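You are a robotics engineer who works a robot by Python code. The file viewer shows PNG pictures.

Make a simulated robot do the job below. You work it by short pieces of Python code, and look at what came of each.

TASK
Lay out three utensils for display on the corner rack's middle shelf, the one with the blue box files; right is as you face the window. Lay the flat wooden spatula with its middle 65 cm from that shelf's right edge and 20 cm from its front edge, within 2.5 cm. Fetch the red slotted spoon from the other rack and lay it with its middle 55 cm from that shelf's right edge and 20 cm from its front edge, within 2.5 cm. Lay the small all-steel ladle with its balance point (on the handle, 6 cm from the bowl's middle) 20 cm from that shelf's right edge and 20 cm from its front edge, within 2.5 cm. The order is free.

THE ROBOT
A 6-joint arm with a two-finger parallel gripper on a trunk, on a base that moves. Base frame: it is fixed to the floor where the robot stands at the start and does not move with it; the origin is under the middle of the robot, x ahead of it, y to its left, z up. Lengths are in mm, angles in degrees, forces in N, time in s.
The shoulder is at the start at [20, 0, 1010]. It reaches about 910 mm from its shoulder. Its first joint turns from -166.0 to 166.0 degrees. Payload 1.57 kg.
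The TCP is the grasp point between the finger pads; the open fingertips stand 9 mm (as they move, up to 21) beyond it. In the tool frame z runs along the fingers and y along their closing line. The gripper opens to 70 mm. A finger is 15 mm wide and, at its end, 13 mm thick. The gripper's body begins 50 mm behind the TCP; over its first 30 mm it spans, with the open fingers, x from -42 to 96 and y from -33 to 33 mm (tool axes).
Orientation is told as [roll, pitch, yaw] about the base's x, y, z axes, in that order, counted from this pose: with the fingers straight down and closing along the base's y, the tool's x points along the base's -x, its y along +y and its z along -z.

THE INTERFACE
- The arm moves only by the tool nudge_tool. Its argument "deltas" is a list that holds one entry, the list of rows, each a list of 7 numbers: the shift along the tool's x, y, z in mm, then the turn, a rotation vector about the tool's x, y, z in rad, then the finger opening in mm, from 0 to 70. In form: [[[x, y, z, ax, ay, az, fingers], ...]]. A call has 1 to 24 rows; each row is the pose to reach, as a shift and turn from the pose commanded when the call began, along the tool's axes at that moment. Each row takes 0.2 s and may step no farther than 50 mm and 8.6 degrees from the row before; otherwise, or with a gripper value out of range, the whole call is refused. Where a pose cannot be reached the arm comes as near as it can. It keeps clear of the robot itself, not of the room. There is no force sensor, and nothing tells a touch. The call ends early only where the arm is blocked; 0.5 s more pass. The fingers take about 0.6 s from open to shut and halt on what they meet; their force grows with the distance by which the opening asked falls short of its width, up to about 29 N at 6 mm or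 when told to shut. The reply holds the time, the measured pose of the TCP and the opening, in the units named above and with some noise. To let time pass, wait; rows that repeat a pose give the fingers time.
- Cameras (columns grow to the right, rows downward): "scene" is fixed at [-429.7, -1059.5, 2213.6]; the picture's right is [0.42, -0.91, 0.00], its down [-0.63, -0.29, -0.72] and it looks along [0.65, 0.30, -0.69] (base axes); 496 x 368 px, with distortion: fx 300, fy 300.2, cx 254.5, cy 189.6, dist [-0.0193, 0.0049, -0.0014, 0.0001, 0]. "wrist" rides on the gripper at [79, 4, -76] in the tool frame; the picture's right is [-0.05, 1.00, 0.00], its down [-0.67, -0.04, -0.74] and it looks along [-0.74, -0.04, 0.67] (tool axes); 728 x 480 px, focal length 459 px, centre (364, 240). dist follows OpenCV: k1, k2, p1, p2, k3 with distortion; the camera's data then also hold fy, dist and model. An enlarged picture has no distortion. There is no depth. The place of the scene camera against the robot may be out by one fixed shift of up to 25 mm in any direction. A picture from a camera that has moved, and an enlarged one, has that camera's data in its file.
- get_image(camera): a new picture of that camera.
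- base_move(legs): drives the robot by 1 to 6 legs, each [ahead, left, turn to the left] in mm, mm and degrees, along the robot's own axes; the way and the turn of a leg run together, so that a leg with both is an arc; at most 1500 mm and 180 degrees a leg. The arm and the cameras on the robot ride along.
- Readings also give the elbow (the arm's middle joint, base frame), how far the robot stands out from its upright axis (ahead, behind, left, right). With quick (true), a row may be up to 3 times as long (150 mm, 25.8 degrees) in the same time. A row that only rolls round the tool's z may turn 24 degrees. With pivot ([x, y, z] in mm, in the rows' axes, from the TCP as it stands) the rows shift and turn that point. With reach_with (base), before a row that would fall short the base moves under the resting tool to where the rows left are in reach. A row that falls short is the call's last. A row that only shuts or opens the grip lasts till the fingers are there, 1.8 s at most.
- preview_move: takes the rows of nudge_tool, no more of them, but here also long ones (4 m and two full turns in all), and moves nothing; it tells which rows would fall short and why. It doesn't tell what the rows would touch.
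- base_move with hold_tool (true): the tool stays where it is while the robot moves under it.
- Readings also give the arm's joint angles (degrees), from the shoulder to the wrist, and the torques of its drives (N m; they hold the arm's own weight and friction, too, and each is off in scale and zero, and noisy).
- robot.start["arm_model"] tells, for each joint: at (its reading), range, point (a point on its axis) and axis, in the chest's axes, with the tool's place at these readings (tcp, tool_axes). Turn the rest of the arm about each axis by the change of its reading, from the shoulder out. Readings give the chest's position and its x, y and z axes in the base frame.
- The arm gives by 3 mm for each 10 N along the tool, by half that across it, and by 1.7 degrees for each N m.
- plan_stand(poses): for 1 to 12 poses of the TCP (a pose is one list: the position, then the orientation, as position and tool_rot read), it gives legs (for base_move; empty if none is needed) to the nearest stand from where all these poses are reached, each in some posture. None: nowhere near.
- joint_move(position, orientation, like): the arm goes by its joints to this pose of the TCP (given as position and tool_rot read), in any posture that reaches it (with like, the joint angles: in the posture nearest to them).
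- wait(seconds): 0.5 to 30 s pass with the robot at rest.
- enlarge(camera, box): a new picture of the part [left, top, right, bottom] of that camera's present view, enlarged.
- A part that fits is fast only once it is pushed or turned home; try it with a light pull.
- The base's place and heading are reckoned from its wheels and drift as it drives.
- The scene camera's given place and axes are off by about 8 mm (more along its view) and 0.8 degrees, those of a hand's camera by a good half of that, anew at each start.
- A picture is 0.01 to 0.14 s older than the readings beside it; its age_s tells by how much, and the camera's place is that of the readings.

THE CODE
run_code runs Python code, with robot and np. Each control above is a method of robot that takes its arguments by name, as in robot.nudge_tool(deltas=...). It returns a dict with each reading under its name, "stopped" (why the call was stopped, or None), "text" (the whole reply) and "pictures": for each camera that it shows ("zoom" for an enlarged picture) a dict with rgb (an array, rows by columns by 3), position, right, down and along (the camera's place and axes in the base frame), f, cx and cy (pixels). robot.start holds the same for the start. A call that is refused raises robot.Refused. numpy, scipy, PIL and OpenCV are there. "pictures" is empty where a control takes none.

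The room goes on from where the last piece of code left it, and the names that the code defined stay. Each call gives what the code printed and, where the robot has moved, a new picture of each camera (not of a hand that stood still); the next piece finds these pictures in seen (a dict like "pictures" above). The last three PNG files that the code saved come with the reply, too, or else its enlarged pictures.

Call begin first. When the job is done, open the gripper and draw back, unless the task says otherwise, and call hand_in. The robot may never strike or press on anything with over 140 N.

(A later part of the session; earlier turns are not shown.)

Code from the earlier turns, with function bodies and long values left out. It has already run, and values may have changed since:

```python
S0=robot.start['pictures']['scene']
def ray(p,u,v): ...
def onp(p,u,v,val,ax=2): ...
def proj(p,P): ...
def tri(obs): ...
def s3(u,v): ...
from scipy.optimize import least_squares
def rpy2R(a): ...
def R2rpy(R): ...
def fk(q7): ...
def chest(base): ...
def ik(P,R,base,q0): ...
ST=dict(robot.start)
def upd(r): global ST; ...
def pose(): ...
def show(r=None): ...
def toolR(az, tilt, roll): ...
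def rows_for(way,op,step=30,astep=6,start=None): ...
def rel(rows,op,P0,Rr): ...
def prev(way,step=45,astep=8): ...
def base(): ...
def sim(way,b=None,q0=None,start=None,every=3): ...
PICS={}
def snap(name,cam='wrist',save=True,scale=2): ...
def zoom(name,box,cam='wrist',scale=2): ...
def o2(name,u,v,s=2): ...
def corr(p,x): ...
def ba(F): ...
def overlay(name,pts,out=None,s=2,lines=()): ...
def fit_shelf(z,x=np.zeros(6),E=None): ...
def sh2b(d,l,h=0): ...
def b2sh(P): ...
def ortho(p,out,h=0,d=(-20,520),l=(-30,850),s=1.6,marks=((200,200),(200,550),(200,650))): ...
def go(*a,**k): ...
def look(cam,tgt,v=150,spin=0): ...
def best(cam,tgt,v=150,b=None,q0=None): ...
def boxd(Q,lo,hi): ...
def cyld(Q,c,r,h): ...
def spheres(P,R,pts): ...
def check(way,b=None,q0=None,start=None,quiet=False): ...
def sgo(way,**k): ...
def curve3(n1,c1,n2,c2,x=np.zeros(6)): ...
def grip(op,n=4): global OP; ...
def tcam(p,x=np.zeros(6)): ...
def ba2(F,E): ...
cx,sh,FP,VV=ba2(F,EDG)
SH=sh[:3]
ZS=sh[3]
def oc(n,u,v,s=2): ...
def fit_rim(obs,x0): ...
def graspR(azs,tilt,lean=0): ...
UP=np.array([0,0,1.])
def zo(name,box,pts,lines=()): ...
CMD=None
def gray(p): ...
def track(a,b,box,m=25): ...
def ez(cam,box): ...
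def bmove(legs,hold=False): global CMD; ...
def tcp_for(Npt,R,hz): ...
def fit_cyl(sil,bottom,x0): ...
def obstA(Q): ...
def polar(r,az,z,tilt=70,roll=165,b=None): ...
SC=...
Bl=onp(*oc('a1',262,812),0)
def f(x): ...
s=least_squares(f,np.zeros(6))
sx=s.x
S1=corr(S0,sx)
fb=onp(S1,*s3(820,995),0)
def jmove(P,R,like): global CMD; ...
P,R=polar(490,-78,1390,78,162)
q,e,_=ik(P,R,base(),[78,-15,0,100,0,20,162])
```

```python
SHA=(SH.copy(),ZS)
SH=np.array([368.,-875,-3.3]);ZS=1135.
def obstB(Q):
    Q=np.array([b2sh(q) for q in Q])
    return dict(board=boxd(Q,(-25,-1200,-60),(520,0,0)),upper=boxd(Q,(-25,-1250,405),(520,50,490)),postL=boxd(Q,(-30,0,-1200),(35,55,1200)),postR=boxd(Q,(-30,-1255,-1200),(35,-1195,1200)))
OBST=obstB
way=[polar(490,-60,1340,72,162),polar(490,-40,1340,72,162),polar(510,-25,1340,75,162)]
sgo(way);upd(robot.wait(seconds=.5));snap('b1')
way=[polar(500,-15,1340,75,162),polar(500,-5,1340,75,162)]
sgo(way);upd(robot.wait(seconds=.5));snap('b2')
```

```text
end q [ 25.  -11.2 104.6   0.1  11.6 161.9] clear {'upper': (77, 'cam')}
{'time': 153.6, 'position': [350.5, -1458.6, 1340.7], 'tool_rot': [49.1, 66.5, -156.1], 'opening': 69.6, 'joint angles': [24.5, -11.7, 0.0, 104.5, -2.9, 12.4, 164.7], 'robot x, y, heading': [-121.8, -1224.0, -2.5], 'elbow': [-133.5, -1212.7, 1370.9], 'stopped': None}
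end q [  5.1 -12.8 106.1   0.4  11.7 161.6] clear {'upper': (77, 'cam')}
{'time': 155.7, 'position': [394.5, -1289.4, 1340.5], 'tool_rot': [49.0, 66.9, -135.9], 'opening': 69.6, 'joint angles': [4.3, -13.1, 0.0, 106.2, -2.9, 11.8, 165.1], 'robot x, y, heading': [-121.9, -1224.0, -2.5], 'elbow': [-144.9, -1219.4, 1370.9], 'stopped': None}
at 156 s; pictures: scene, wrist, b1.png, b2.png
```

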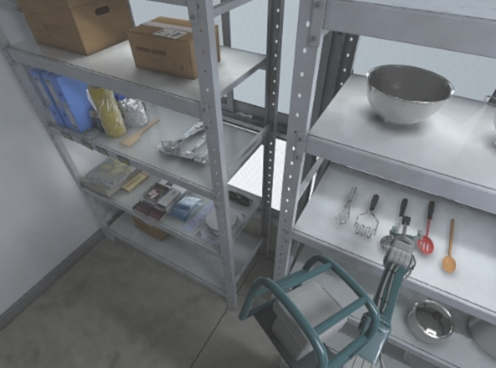

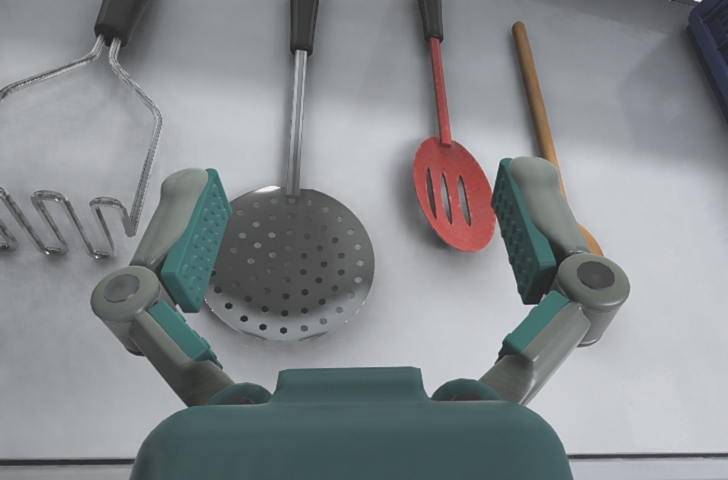

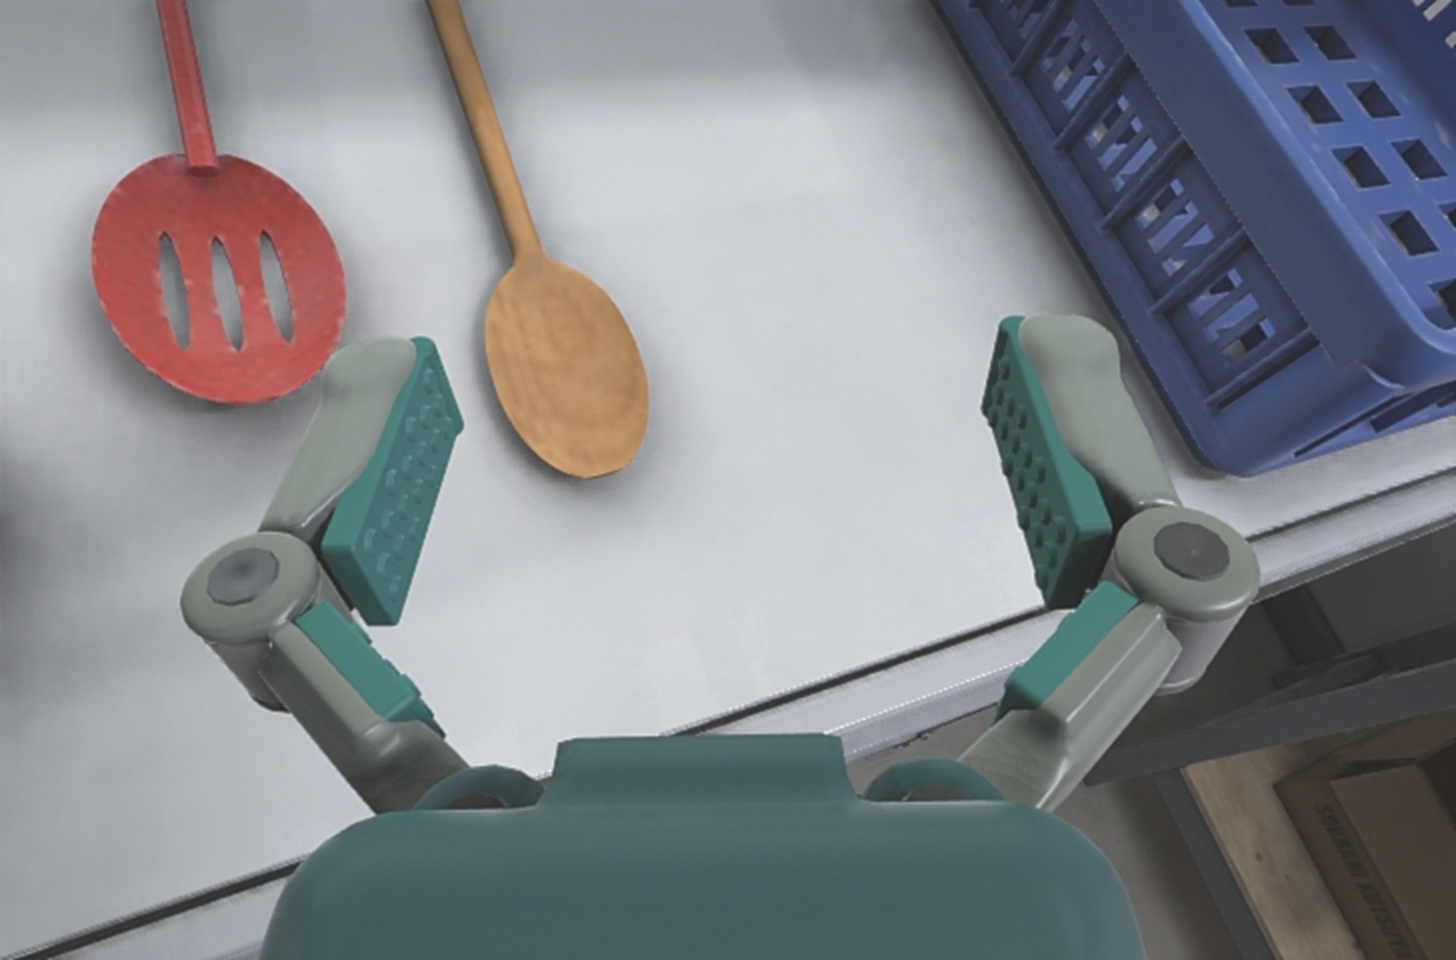

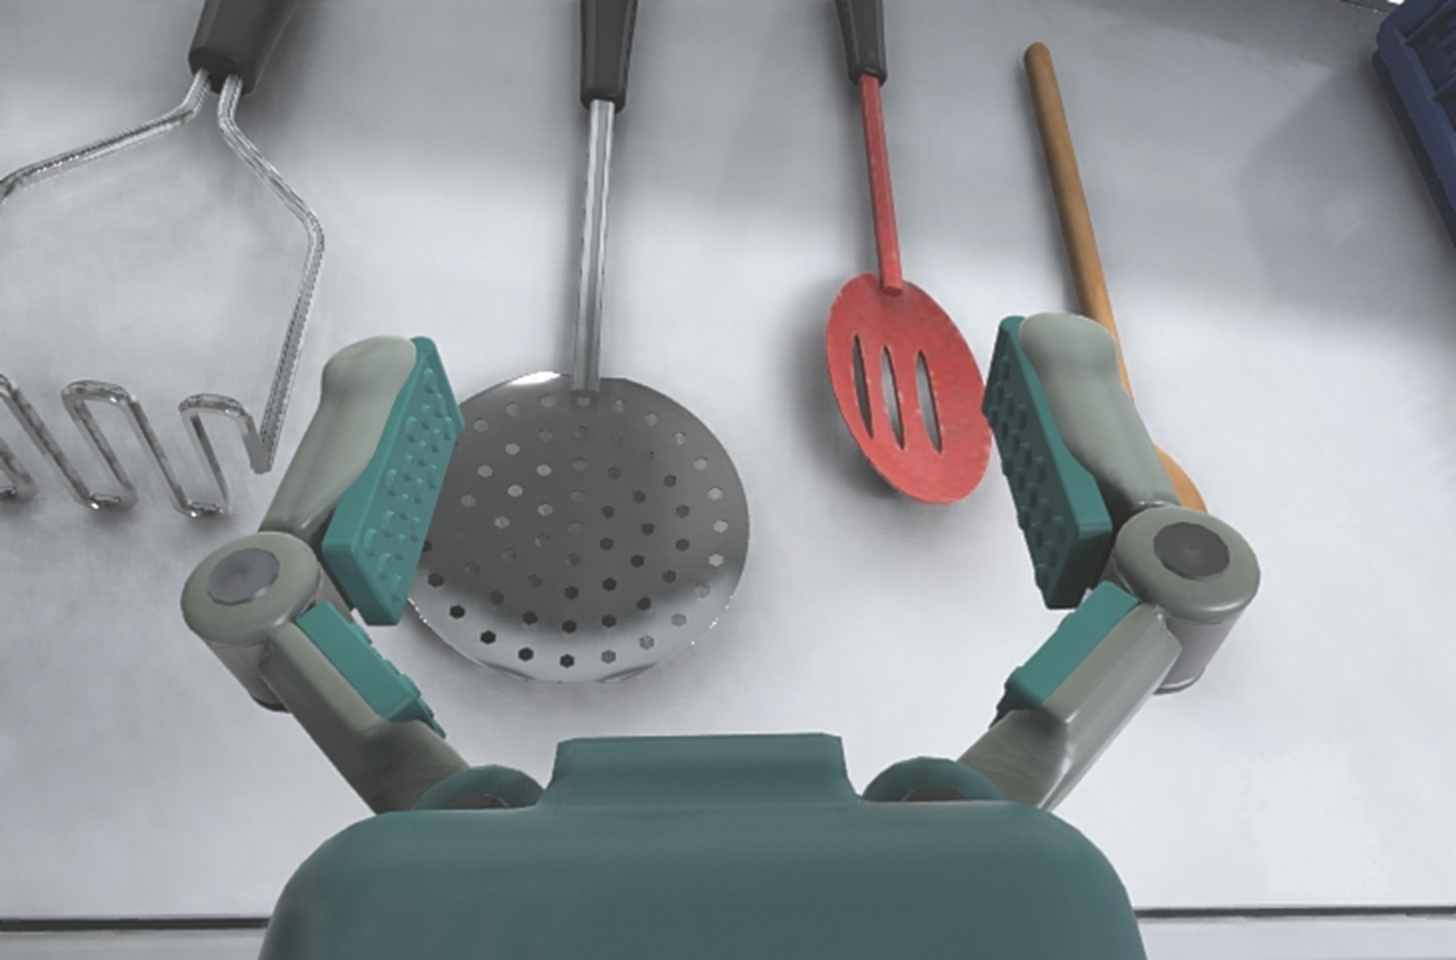

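```python
G={'s1a':[('b1',165,232),('b2',856,334)],'s2a':[('b1',217,236),('b2',885,343)],'s3a':[('b1',264,230),('b2',920,350)],'s3b':[('b1',290,342),('b2',939,452)],'s2b':[('b1',238,350),('b2',902,450)],'neck':[('b1',204,172),('b2',892,291)]}
for k,o in G.items():
    P,e=tri([oc(*x) for x in o]);print(k,P,b2sh(P),np.array(e))
for z in (1120,1130,1140,1150):
    Q=np.array([onp(*oc(*o),z)[:2] for o in [('b1',5,955),('b1',300,857),('b1',665,733),('b1',1040,606),('b1',1452,466),('b2',3,918),('b2',270,917),('b2',1140,908),('b2',1452,905)]])
    c=Q.mean(0);u,s,vt=np.linalg.svd(Q-c);print(z,c,np.degrees(np.arctan2(vt[0,1],vt[0,0])).round(2),(Q-c)@vt[1])
print(onp(*oc('b2',868,80),1150),onp(*oc('b1',1220,472),1135))
```

```text
s1a [  530.3 -1388.9  1178.6] [ 191.6 -503.7   43.6] [0.1 0.1]
s2a [  530.6 -1402.5  1173.8] [ 192.7 -517.3   38.8] [0.4 0.4]
s3a [  528.9 -1416.2  1175. ] [ 191.8 -531.1   40. ] [0.1 0.1]
s3b [  483.3 -1414.5  1178.6] [ 146.2 -532.    43.6] [0.1 0.1]
s2b [  483.1 -1400.2  1179. ] [ 145.2 -517.7   44. ] [0.3 0.3]
neck [  548.5 -1404.   1182.7] [ 210.6 -517.7   47.7] [0.2 0.2]
1120 [  338.1 -1474.9] 87.63 [ 3.7  2.8  2.4  1.6  0.5 -1.5 -2.2 -3.3 -3.9]
1130 [  337.7 -1470.8] 87.6 [ 3.1  2.4  2.   1.3  0.3 -1.2 -1.8 -2.8 -3.3]
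1140 [  337.2 -1466.8] 87.57 [ 2.6  1.9  1.6  1.   0.3 -0.9 -1.5 -2.3 -2.7]
1150 [  336.8 -1462.7] 87.53 [ 2.1  1.4  1.2  0.8  0.2 -0.7 -1.2 -1.7 -2.1]
[  702.2 -1428.1  1150. ] [  356.  -1774.9  1135. ]
at 156 s; pictures: none, as the robot has not moved
```

```python
SH=np.array([361.,-875,-2.5]);ZS=1168.
def obstB(Q):
    Q=np.array([b2sh(q) for q in Q])
    return dict(board=boxd(Q,(-25,-1200,-60),(520,0,0)),upper=boxd(Q,(-25,-1250,390),(520,50,490)),postL=boxd(Q,(-30,0,-1200),(35,55,1200)),postR=boxd(Q,(-30,-1255,-1200),(35,-1195,1200)),crate=boxd(Q,(0,-1200,0),(500,-830,200)))
OBST=obstB
bmove([[70,-5,0]])
TS=np.array([627,-1412,1185.]);print(b2sh(TS))
for c in [(150,-400,250),(170,-520,270),(140,-660,230)]:
    print(c);best(sh2b(*c),TS,150)
```

```text
{'time': 157.4, 'position': [465.3, -1294.5, 1339.6], 'tool_rot': [49.3, 66.9, -135.8], 'opening': 69.6, 'joint angles': [4.3, -13.1, 0.0, 106.3, -2.8, 11.7, 165.0], 'robot x, y, heading': [-54.0, -1231.9, -2.7], 'elbow': [-77.0, -1230.9, 1370.4], 'stopped': None}
[ 289.2 -524.9   17. ]
(150, -400, 250)
-60 [ 187.  -452.8  158.6] [  8.3   0.7  89.4   4.5  25.8 135. ] 0.0 wr [  16.  -433.6  241.7] elb [-337.9 -380.5  204. ]
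-45 [ 186.7 -449.   156.4] [  5.   -0.3  92.8 -21.4  20.5 172. ] 5.7 wr [  13.5 -410.2  227.2] elb [-344.1 -377.4  204.7]
-30 [ 187.5 -445.1  154.7] [  7.2  -0.7  93.8 -11.9  17.4 172. ] 45.0 wr [   9.8 -424.5  223.7] elb [-346.5 -378.5  204.9]
-15 [ 189.1 -441.2  153.7] [  9.1  -1.4  97.2  -1.1  10.4 172. ] 82.2 wr [   3.8 -437.1  207.2] elb [-351.3 -378.8  205.3]
0 [ 191.7 -437.6  153.3] [ -8.1   6.3  89.4 103.8 -49.5  82.4] 0.0 wr [  53.5 -314.2  200.2] elb [-302.9 -363.5  198.1]
15 [ 194.9 -434.7  153.6] [-10.5  11.   83.1 104.8 -61.3  93.1] 0.0 wr [  78.9 -291.   202.9] elb [-275.  -355.1  190.5]
30 [ 198.5 -432.5  154.6] [-11.8  16.5  74.4 107.7 -72.3 101.5] 0.0 wr [ 107.7 -274.1  211. ] elb [-243.3 -346.1  178.7]
45 [ 202.4 -431.3  156.3] [-12.1  22.8  63.3 111.5 -82.9 108.3] 0.0 wr [ 138.1 -264.6  224.1] elb [-208.6 -337.9  161.6]
60 [ 206.2 -431.1  158.4] [-11.7  30.2  49.  115.4 -93.5 113.6] 0.0 wr [ 168.  -263.1  241.1] elb [-169.4 -331.5  136.4]
(170, -520, 270)
-60 [ 209.1 -536.2  166.5] [28.6 27.3 47.1 48.4 81.8 86.2] 0.0 wr [  88.3 -631.2  280. ] elb [-204.7 -470.4  146.8]
-45 [ 206.  -533.5  165. ] [27.7 19.4 61.1 48.8 68.1 94.2] 0.0 wr [  64.4 -609.4  268.3] elb [-241.9 -447.3  171.3]
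-30 [ 203.7 -529.9  163.8] [ 25.7  13.6  70.7  47.1  55.3 105.5] 0.0 wr [  46.4 -581.4  259.3] elb [-270.3 -427.5  185.5]
-15 [ 202.4 -525.8  163.1] [ 22.6   9.3  77.2  41.   43.5 121.8] 0.0 wr [  35.7 -549.2  253.6] elb [-291.3 -411.5  193.5]
0 [ 202.  -521.5  162.8] [ 18.6   6.8  80.7  26.8  34.3 146.5] 0.0 wr [  32.9 -514.9  251.6] elb [-303.8 -400.1  197.5]
15 [ 202.6 -517.2  163. ] [ 15.7   5.9  81.9  11.1  30.5 172. ] 10.3 wr [  34.6 -492.   250.9] elb [-307.8 -394.7  198.7]
30 [ 204.3 -513.2  163.7] [ 17.3   4.8  85.4  19.4  26.1 172. ] 53.0 wr [  26.6 -502.5  237. ] elb [-314.7 -394.8  200. ]
45 [ 206.8 -509.8  164.9] [ 18.    3.5  90.7  29.3  18.2 172. ] 93.5 wr [  18.8 -505.1  213.5] elb [-322.9 -392.9  201.5]
60 [ 210.  -507.2  166.3] [ 16.4   2.6  97.   42.3   5.6 172. ] 129.7 wr [  16.2 -492.5  180.8] elb [-328.  -389.7  202.4]
(140, -660, 230)
-60 [ 201.7 -623.8  144. ] [ 38.8  55.3  12.   78.2 112.9  61.7] 43.0 wr [ 113.4 -774.2  190.3] elb [-131.7 -575.4   17.3]
-45 [ 198.  -623.6  141.6] [ 39.6  55.8  12.   80.9 109.2  74.2] 19.8 wr [ 110.4 -782.5  184.7] elb [-133.2 -579.6   14.5]
-30 [ 194.3 -622.4  139.7] [ 40.2  48.5  26.8  80.  103.4  78.8] 0.0 wr [ 101.9 -784.2  182.2] elb [-154.2 -566.2   54.1]
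-15 [ 190.6 -620.2  138.5] [40.7 36.4 49.9 79.8 93.  79.9] 0.0 wr [  73.4 -767.1  173.1] elb [-194.5 -534.9  111.5]
0 [ 187.4 -617.3  138.1] [40.6 28.6 63.  80.6 83.  86.5] 0.0 wr [  48.  -744.1  169.9] elb [-223.4 -509.5  142.1]
15 [ 184.8 -613.8  138.5] [39.8 22.3 72.3 80.5 72.7 95.9] 0.0 wr [  27.4 -716.7  172.9] elb [-247.9 -485.2  163.1]
30 [ 182.9 -610.   139.6] [ 38.3  17.   78.4  78.4  62.3 108.2] 0.0 wr [  13.  -686.7  181.8] elb [-268.6 -462.7  177.6]
45 [ 182.  -606.2  141.4] [ 36.   12.9  81.7  72.5  52.4 124.7] 0.0 wr [   5.9 -656.2  196.1] elb [-284.6 -443.9  186.8]
60 [ 182.  -602.5  143.8] [ 33.   10.4  82.   60.8  44.6 146.9] 0.0 wr [   6.4 -627.2  214.8] elb [-294.  -430.5  191.7]
at 157 s; pictures: scene, wrist
```

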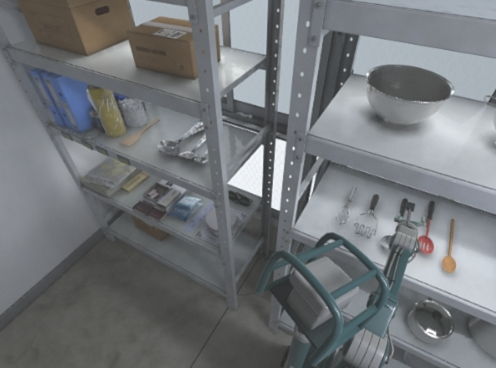

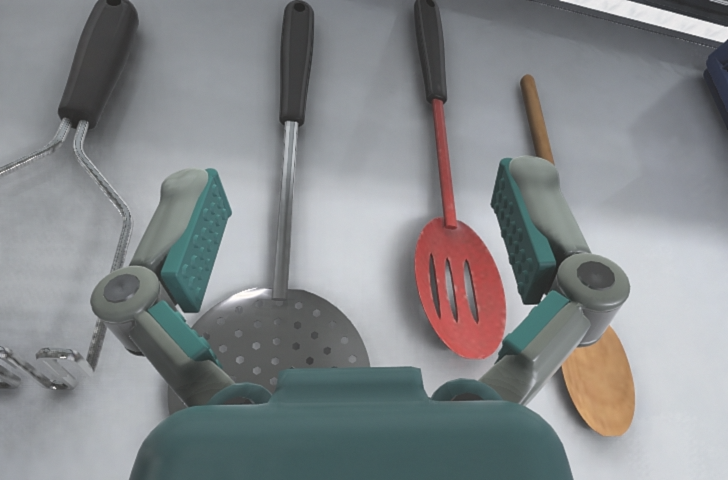

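```python
sgo([look(sh2b(150,-400,250),TS,200,-60)]);upd(robot.wait(seconds=.5));snap('b3')
sgo([look(sh2b(150,-520,280),TS,205,0)]);upd(robot.wait(seconds=.5));snap('b4')
sgo([look(sh2b(140,-660,230),TS,200,30)]);upd(robot.wait(seconds=.5));snap('b5')
```

```text
end q [  9.3   1.3  90.7  19.6  20.1 120.6] clear {}
{'time': 159.3, 'position': [537.6, -1332.8, 1328.0], 'tool_rot': [58.6, 47.1, -119.0], 'opening': 69.6, 'joint angles': [9.5, 0.1, 0.0, 91.9, 19.8, 19.9, 120.4], 'robot x, y, heading': [-53.8, -1232.4, -2.7], 'elbow': [5.6, -1244.8, 1370.8], 'stopped': None}
end q [ 19.4   4.1  85.8  42.5  25.3 131.7] clear {}
{'time': 161.5, 'position': [534.1, -1407.3, 1347.6], 'tool_rot': [9.1, 71.2, -174.8], 'opening': 69.6, 'joint angles': [19.7, 3.1, 0.0, 86.6, 42.2, 25.7, 131.9], 'robot x, y, heading': [-53.7, -1232.4, -2.7], 'elbow': [22.9, -1258.6, 1369.2], 'stopped': None}
end q [ 37.4  16.8  80.6  86.3  59.2 102.7] clear {}
{'time': 163.6, 'position': [525.4, -1494.7, 1313.8], 'tool_rot': [-67.9, 71.5, 130.8], 'opening': 69.6, 'joint angles': [38.0, 15.8, 0.0, 81.9, 86.5, 59.8, 102.4], 'robot x, y, heading': [-53.8, -1232.3, -2.7], 'elbow': [71.1, -1322.7, 1346.3], 'stopped': None}
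at 164 s; pictures: scene, wrist, b3.png, b4.png, b5.png
```

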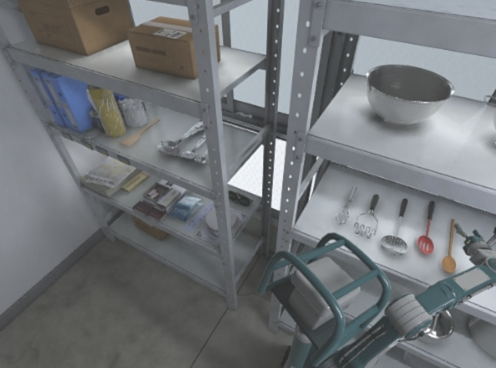

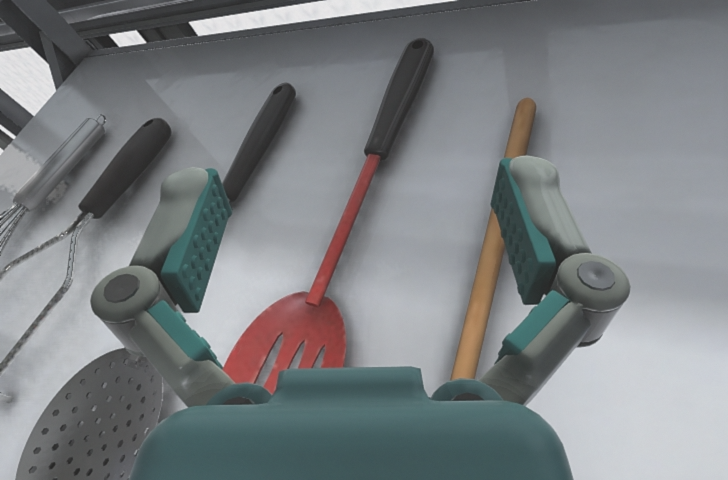

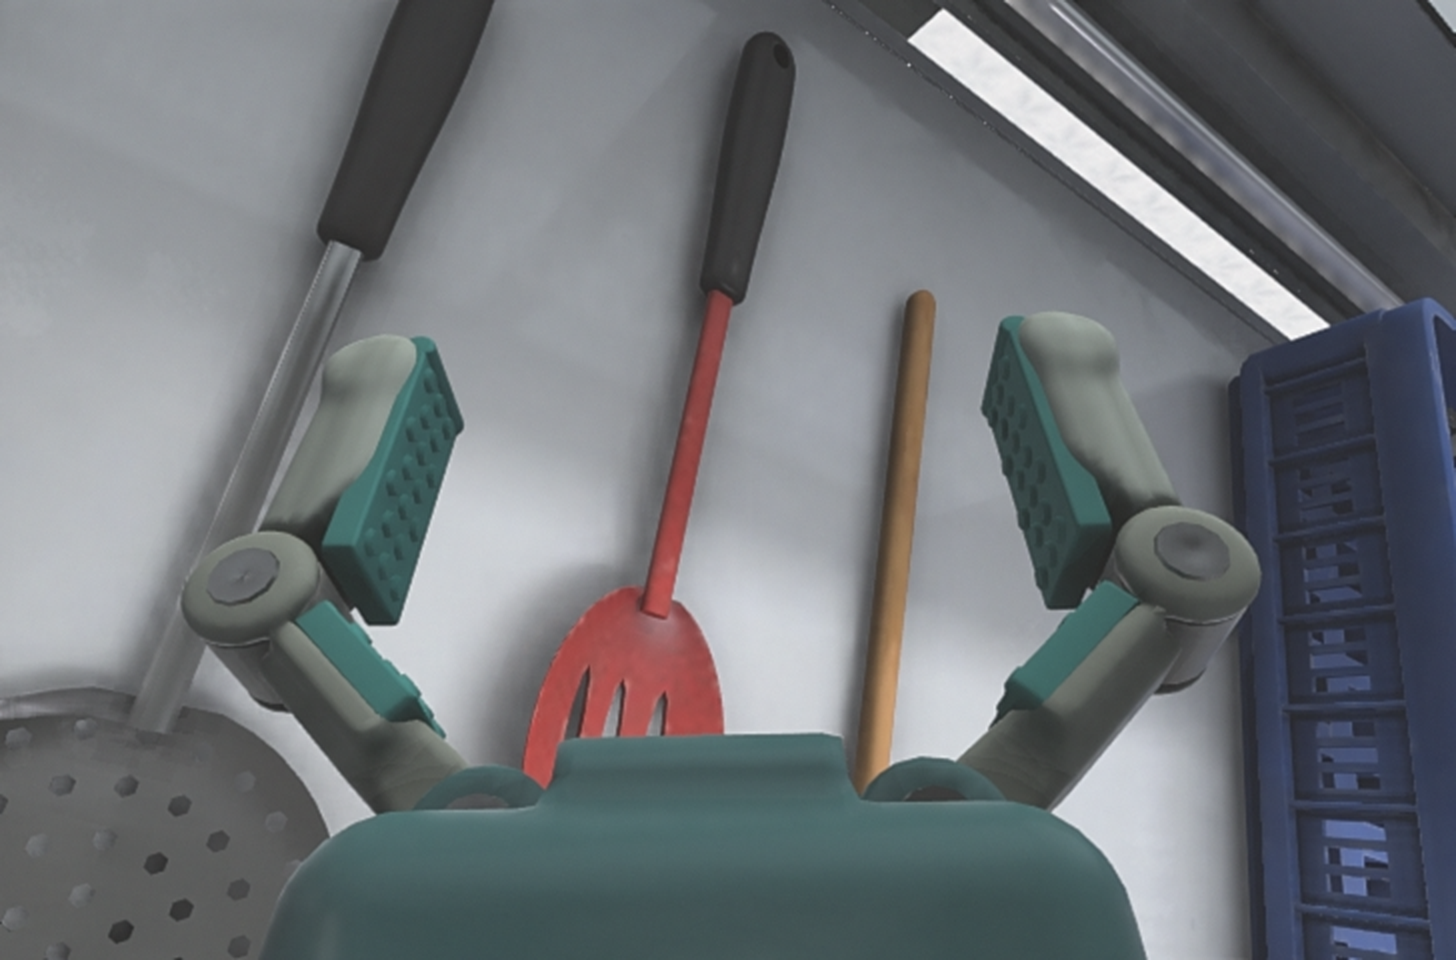

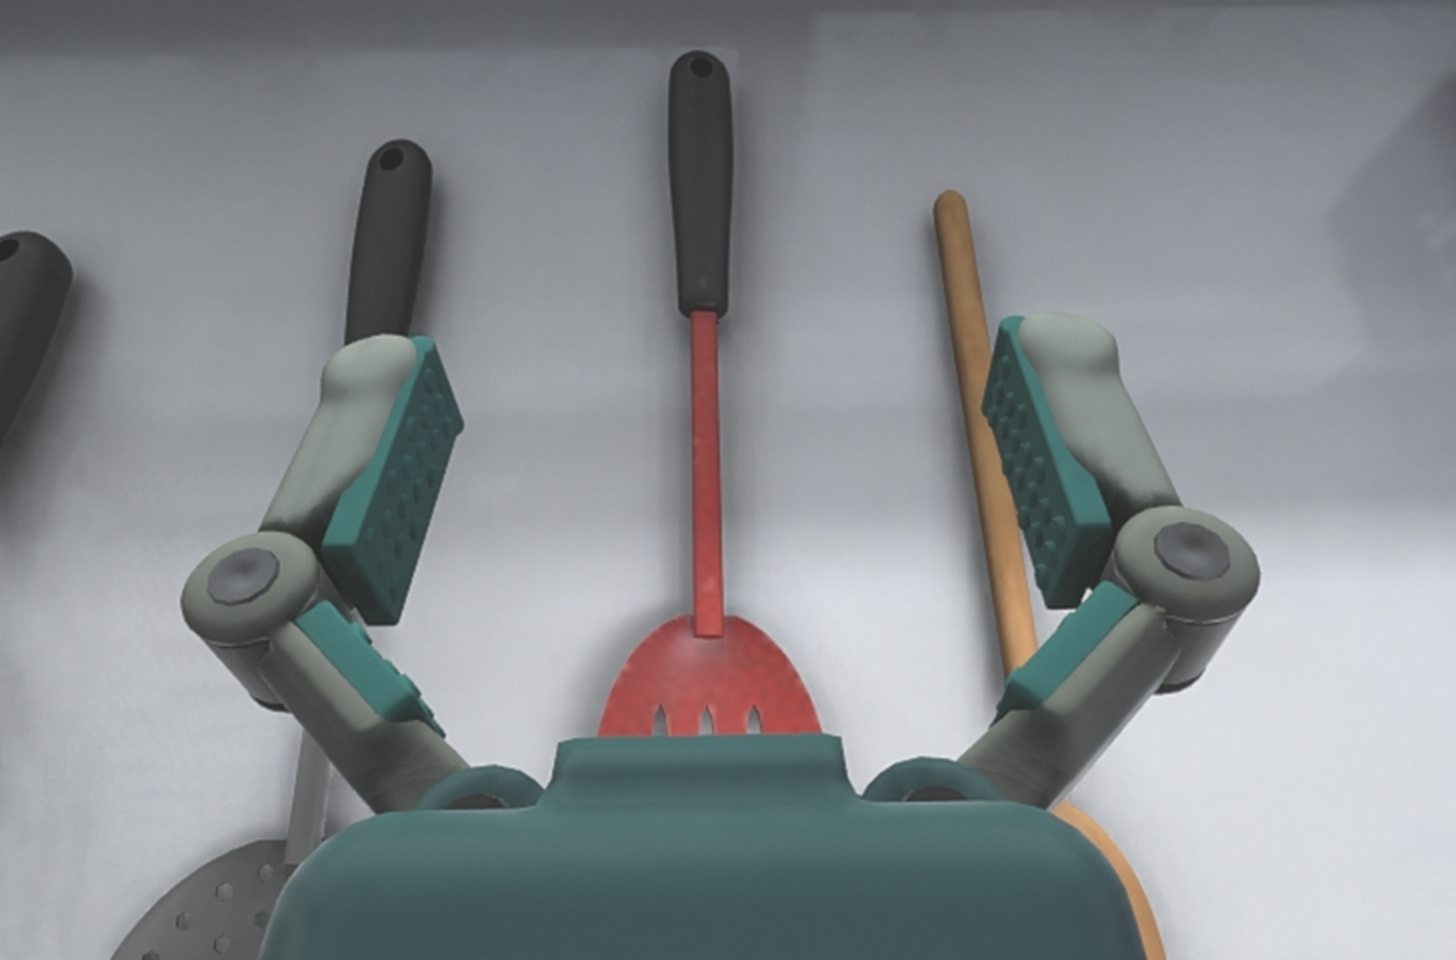

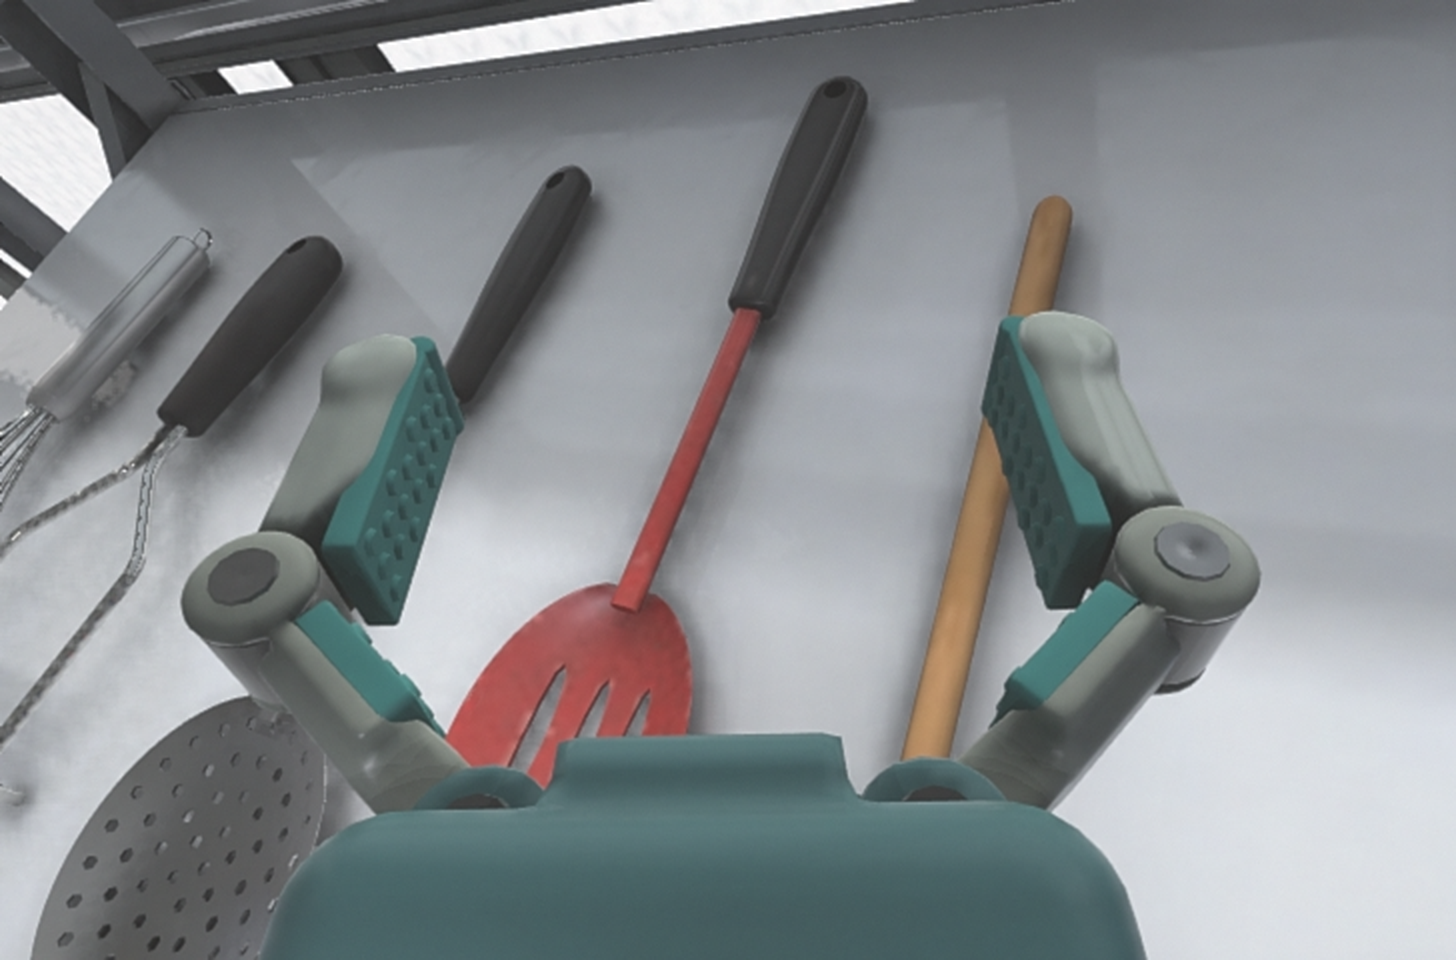

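```python
G2={'s1a':[('b3',588,665),('b4',660,703),('b5',567,662)],'s2a':[('b3',623,680),('b4',708,703),('b5',610,679)],'s3a':[('b3',665,690),('b4',754,703),('b5',651,688)],
'neck':[('b3',655,612),('b4',709,635),('b5',626,606)],'collar':[('b3',721,295),('b4',704,313),('b5',748,312)],'hole':[('b3',781,55),('b4',701,66),('b5',834,89)],'end':[('b3',770,32),('b4',699,51),('b5',845,76)],'wend':[('b3',922,290),('b4',949,190),('b5',1056,196)]}
GP={}
for k,o in G2.items():
    P,e=tri([oc(*x) for x in o]);GP[k]=P;print(k,P,b2sh(P),np.array(e))
print('shank',curve3('b4',[(705,350),(706,430),(707,510),(708,590)],'b5',[(748,312),(690,455),(630,600)],cx),curve3('b4',[(705,350),(706,430),(707,510),(708,590)],'b3',[(721,295),(688,455),(657,605)],cx))
P,e=tri([oc('b1',245,404),oc('b2',937,504)]);print('tip',P,b2sh(P),e)
# back edge of board seen in b3 and b5
for z in (1160,1165,1170,1175):
    print(z,[b2sh(onp(*oc(*o),z))[:2] for o in [('b3',835,8),('b3',1050,172),('b3',1255,335),('b5',176,113),('b5',600,62),('b5',1070,3)]])
for n,(u,v) in dict(hl=(668,130),hr=(733,130),cl=(679,305),cr=(728,305),sl=(693,470),sr=(720,470)).items(): print(n,b2sh(onp(*oc('b4',u,v),1180)))
```

```text
s1a [  531.2 -1389.1  1179. ] [ 192.5 -506.2   11. ] [0.2 0.5 0.3]
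s2a [  530.2 -1402.7  1175.3] [ 192.1 -519.8    7.3] [0.4 1.2 0.8]
s3a [  529.7 -1416.5  1175.7] [ 192.1 -533.6    7.7] [0.4 0.6 0.7]
neck [  549.3 -1404.6  1183.8] [ 211.3 -520.9   15.8] [0.6 0.4 0.6]
collar [  661.8 -1409.5  1182.7] [ 323.8 -520.9   14.7] [0.6 1.2 1.3]
hole [  771.3 -1415.4  1187.7] [ 433.4 -521.9   19.7] [0.4 1.3 1.3]
end [  788.9 -1414.2  1179.7] [ 451.  -520.1   11.7] [1.1 2.1 1.2]
wend [  711.6 -1503.7  1179.4] [ 377.7 -612.8   11.4] [0.8 1.6 0.9]
shank [[ 308.6 -522.    16.6    0. ]
 [ 278.8 -521.7   16.2    0.1]
 [ 250.9 -521.5   15.9    0. ]
 [ 225.  -521.3   15.9    0. ]] [[ 311.3 -521.9   12.2    0. ]
 [ 280.2 -521.7   13.1    0. ]
 [ 251.6 -521.5   14.     0.1]
 [ 225.3 -521.3   14.7    0. ]]
tip [  454.  -1399.5  1197.3] [ 115.8 -519.9   29.3] [0.029452823797128835, 0.02945282379704434]
1160 [array([ 514.7, -558.1]), array([ 514.6, -707.7]), array([ 509.3, -902.8]), array([515.5,   9.9]), array([ 512.2, -359.3]), array([ 511.7, -595.4])]
1165 [array([ 507.7, -555.1]), array([ 507.6, -701.9]), array([ 502.4, -893.2]), array([507.5,  -4.2]), array([ 504.3, -365.7]), array([ 503.8, -596.8])]
1170 [array([ 500.6, -552.1]), array([ 500.5, -696. ]), array([ 495.4, -883.6]), array([499.5, -18.3]), array([ 496.3, -372. ]), array([ 495.9, -598.3])]
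1175 [array([ 493.5, -549.2]), array([ 493.5, -690.2]), array([ 488.5, -874.1]), array([491.5, -32.4]), array([ 488.4, -378.4]), array([ 488. , -599.7])]
hl [ 410.3 -509.5   12. ]
hr [ 409.7 -534.5   12. ]
cl [ 330.  -513.2   12. ]
cr [ 329.5 -530.3   12. ]
sl [ 266.5 -517.2   12. ]
sr [ 266.3 -525.9   12. ]
at 164 s; pictures: none, as the robot has not moved
```

```python
NR=sh2b(295,-521.7,14);RR=graspR(0,28,0);PR=NR-RR@[0,0,13]
FWD=sh2b(1,0)-sh2b(0,0);LEFT=sh2b(0,1)-sh2b(0,0)
grip(30)
way=[(PR+UP*70-FWD*50,RR),(PR+UP*25,RR)]
print(check(way+[(PR,RR),(PR+UP*20,RR),(PR+UP*70-FWD*60,RR)]));prev(way+[(PR,RR),(PR+UP*20,RR),(PR+UP*70-FWD*60,RR)])
sgo(way,step=20);upd(robot.wait(seconds=.5))
RP=[sh2b(266,-517.3,14),sh2b(266,-526,14),sh2b(310,-517.5,14),sh2b(310,-526.3,14),NR,GP['collar'],GP['neck']]
zo('r1',[184,0,544,240],RP);print(pose()[0]-CMD[0])
```

```text
end q [ 15.6  27.1  50.    7.6  75.9 164.1] clear {'board': (36, 'knuckle'), 'upper': (71, 'wrist')}
True
every row is in reach
end q [ 14.   39.1  37.6   6.8  76.2 165.7] clear {'board': (61, 'knuckle'), 'upper': (71, 'wrist')}
{'time': 169.3, 'position': [626.4, -1409.2, 1218.8], 'tool_rot': [-0.1, 28.1, 177.6], 'opening': 29.4, 'joint angles': [14.2, 37.0, 0.0, 40.9, 7.0, 74.9, 165.4], 'robot x, y, heading': [-53.7, -1232.4, -2.7], 'elbow': [208.2, -1307.0, 1278.4], 'stopped': None}
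[-0.3 -0.2  0.1]
at 170 s; pictures: scene, wrist, r1.png
```

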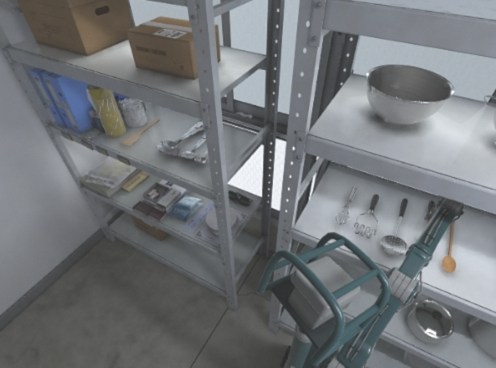

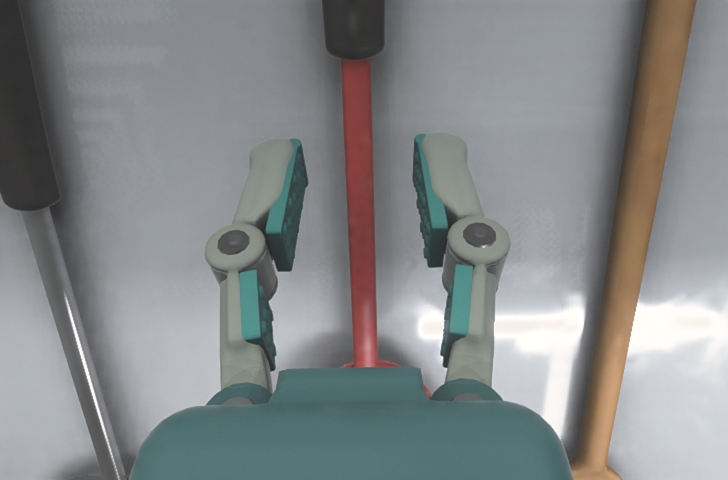

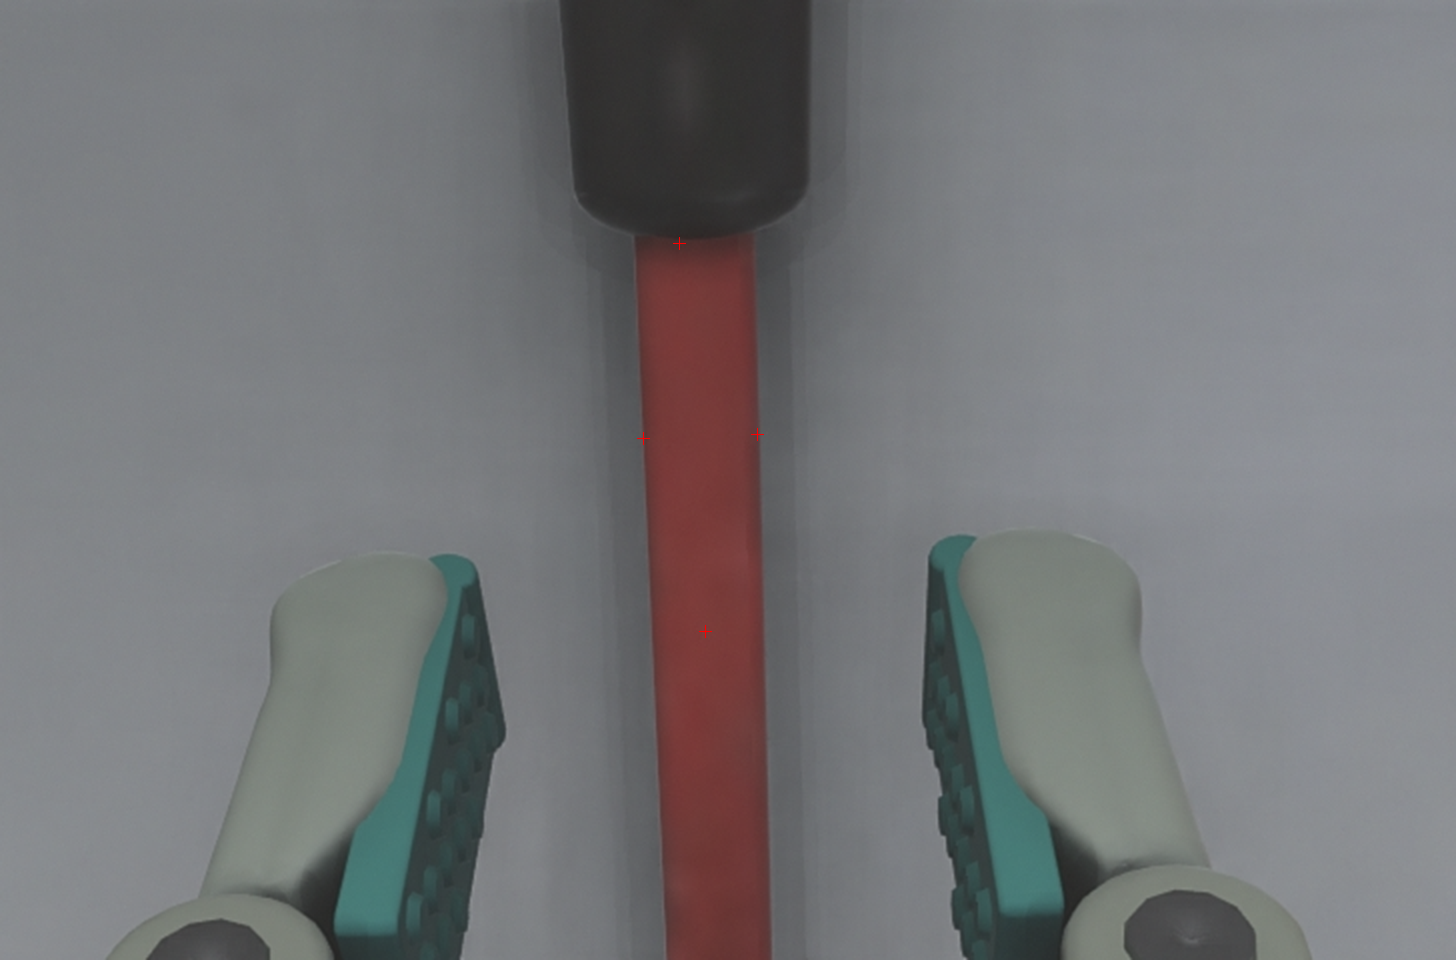

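```python
go([(PR+UP*5,RR)],step=8,verbose=False)
for dz in (3,0,-1.5):
    go([(PR+UP*dz,RR)],step=4,verbose=False);upd(robot.wait(seconds=.5));print(dz,pose()[0]-PR,ST['joint torques'])
zo('r2',[184,0,544,240],RP)
r=upd(robot.nudge_tool(deltas=[[[0,0,0,0,0,0,float(o)] for o in (24,19,14,10,5,0,0,0)]]));OP=0.;show();print(ST['joint torques'])
zo('r3',[184,0,544,240],RP)
go([(PR+UP*15,RR)],step=4);upd(robot.wait(seconds=1));print(ST['opening'],ST['joint torques'])
zo('r4',[184,0,544,240],[])
print(track(gray(PICS['r3']),gray(PICS['r4']),(290,95,400,150),20))
```

```text
3 [-2.3 -0.8  2.1] [-0.5, -23.1, -0.89, -9.13, 0.23, -0.77, 0.04]
0 [-2.1 -0.6 -0.2] [-0.51, -23.11, -0.47, -8.79, 0.16, -0.73, 0.02]
-1.5 [-0.7  0.2 -2.7] [-0.52, -23.33, -0.96, -9.16, 0.17, -0.7, 0.03]
{'time': 176.4, 'position': [625.9, -1409.2, 1190.7], 'tool_rot': [0.0, 27.9, 177.8], 'opening': 9.3, 'joint angles': [14.2, 35.0, 0.0, 48.6, 7.2, 69.4, 164.7], 'robot x, y, heading': [-53.8, -1232.4, -2.7], 'elbow': [196.0, -1303.9, 1283.5], 'stopped': None}
[-0.59, -23.72, -0.92, -8.91, 0.2, -0.73, -0.03]
{'time': 177.7, 'position': [625.9, -1409.0, 1208.5], 'tool_rot': [0.0, 27.9, 177.8], 'opening': 9.3, 'joint angles': [14.2, 36.1, 0.0, 43.9, 7.0, 72.9, 165.1], 'robot x, y, heading': [-53.8, -1232.4, -2.7], 'elbow': [203.7, -1305.4, 1278.7], 'stopped': None}
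9.3 [-0.41, -24.36, -0.65, -9.13, 0.13, -0.83, -0.05]
(-0.75, 0.2, 0.86)
at 179 s; pictures: scene, wrist, r2.png, r3.png, r4.png
```

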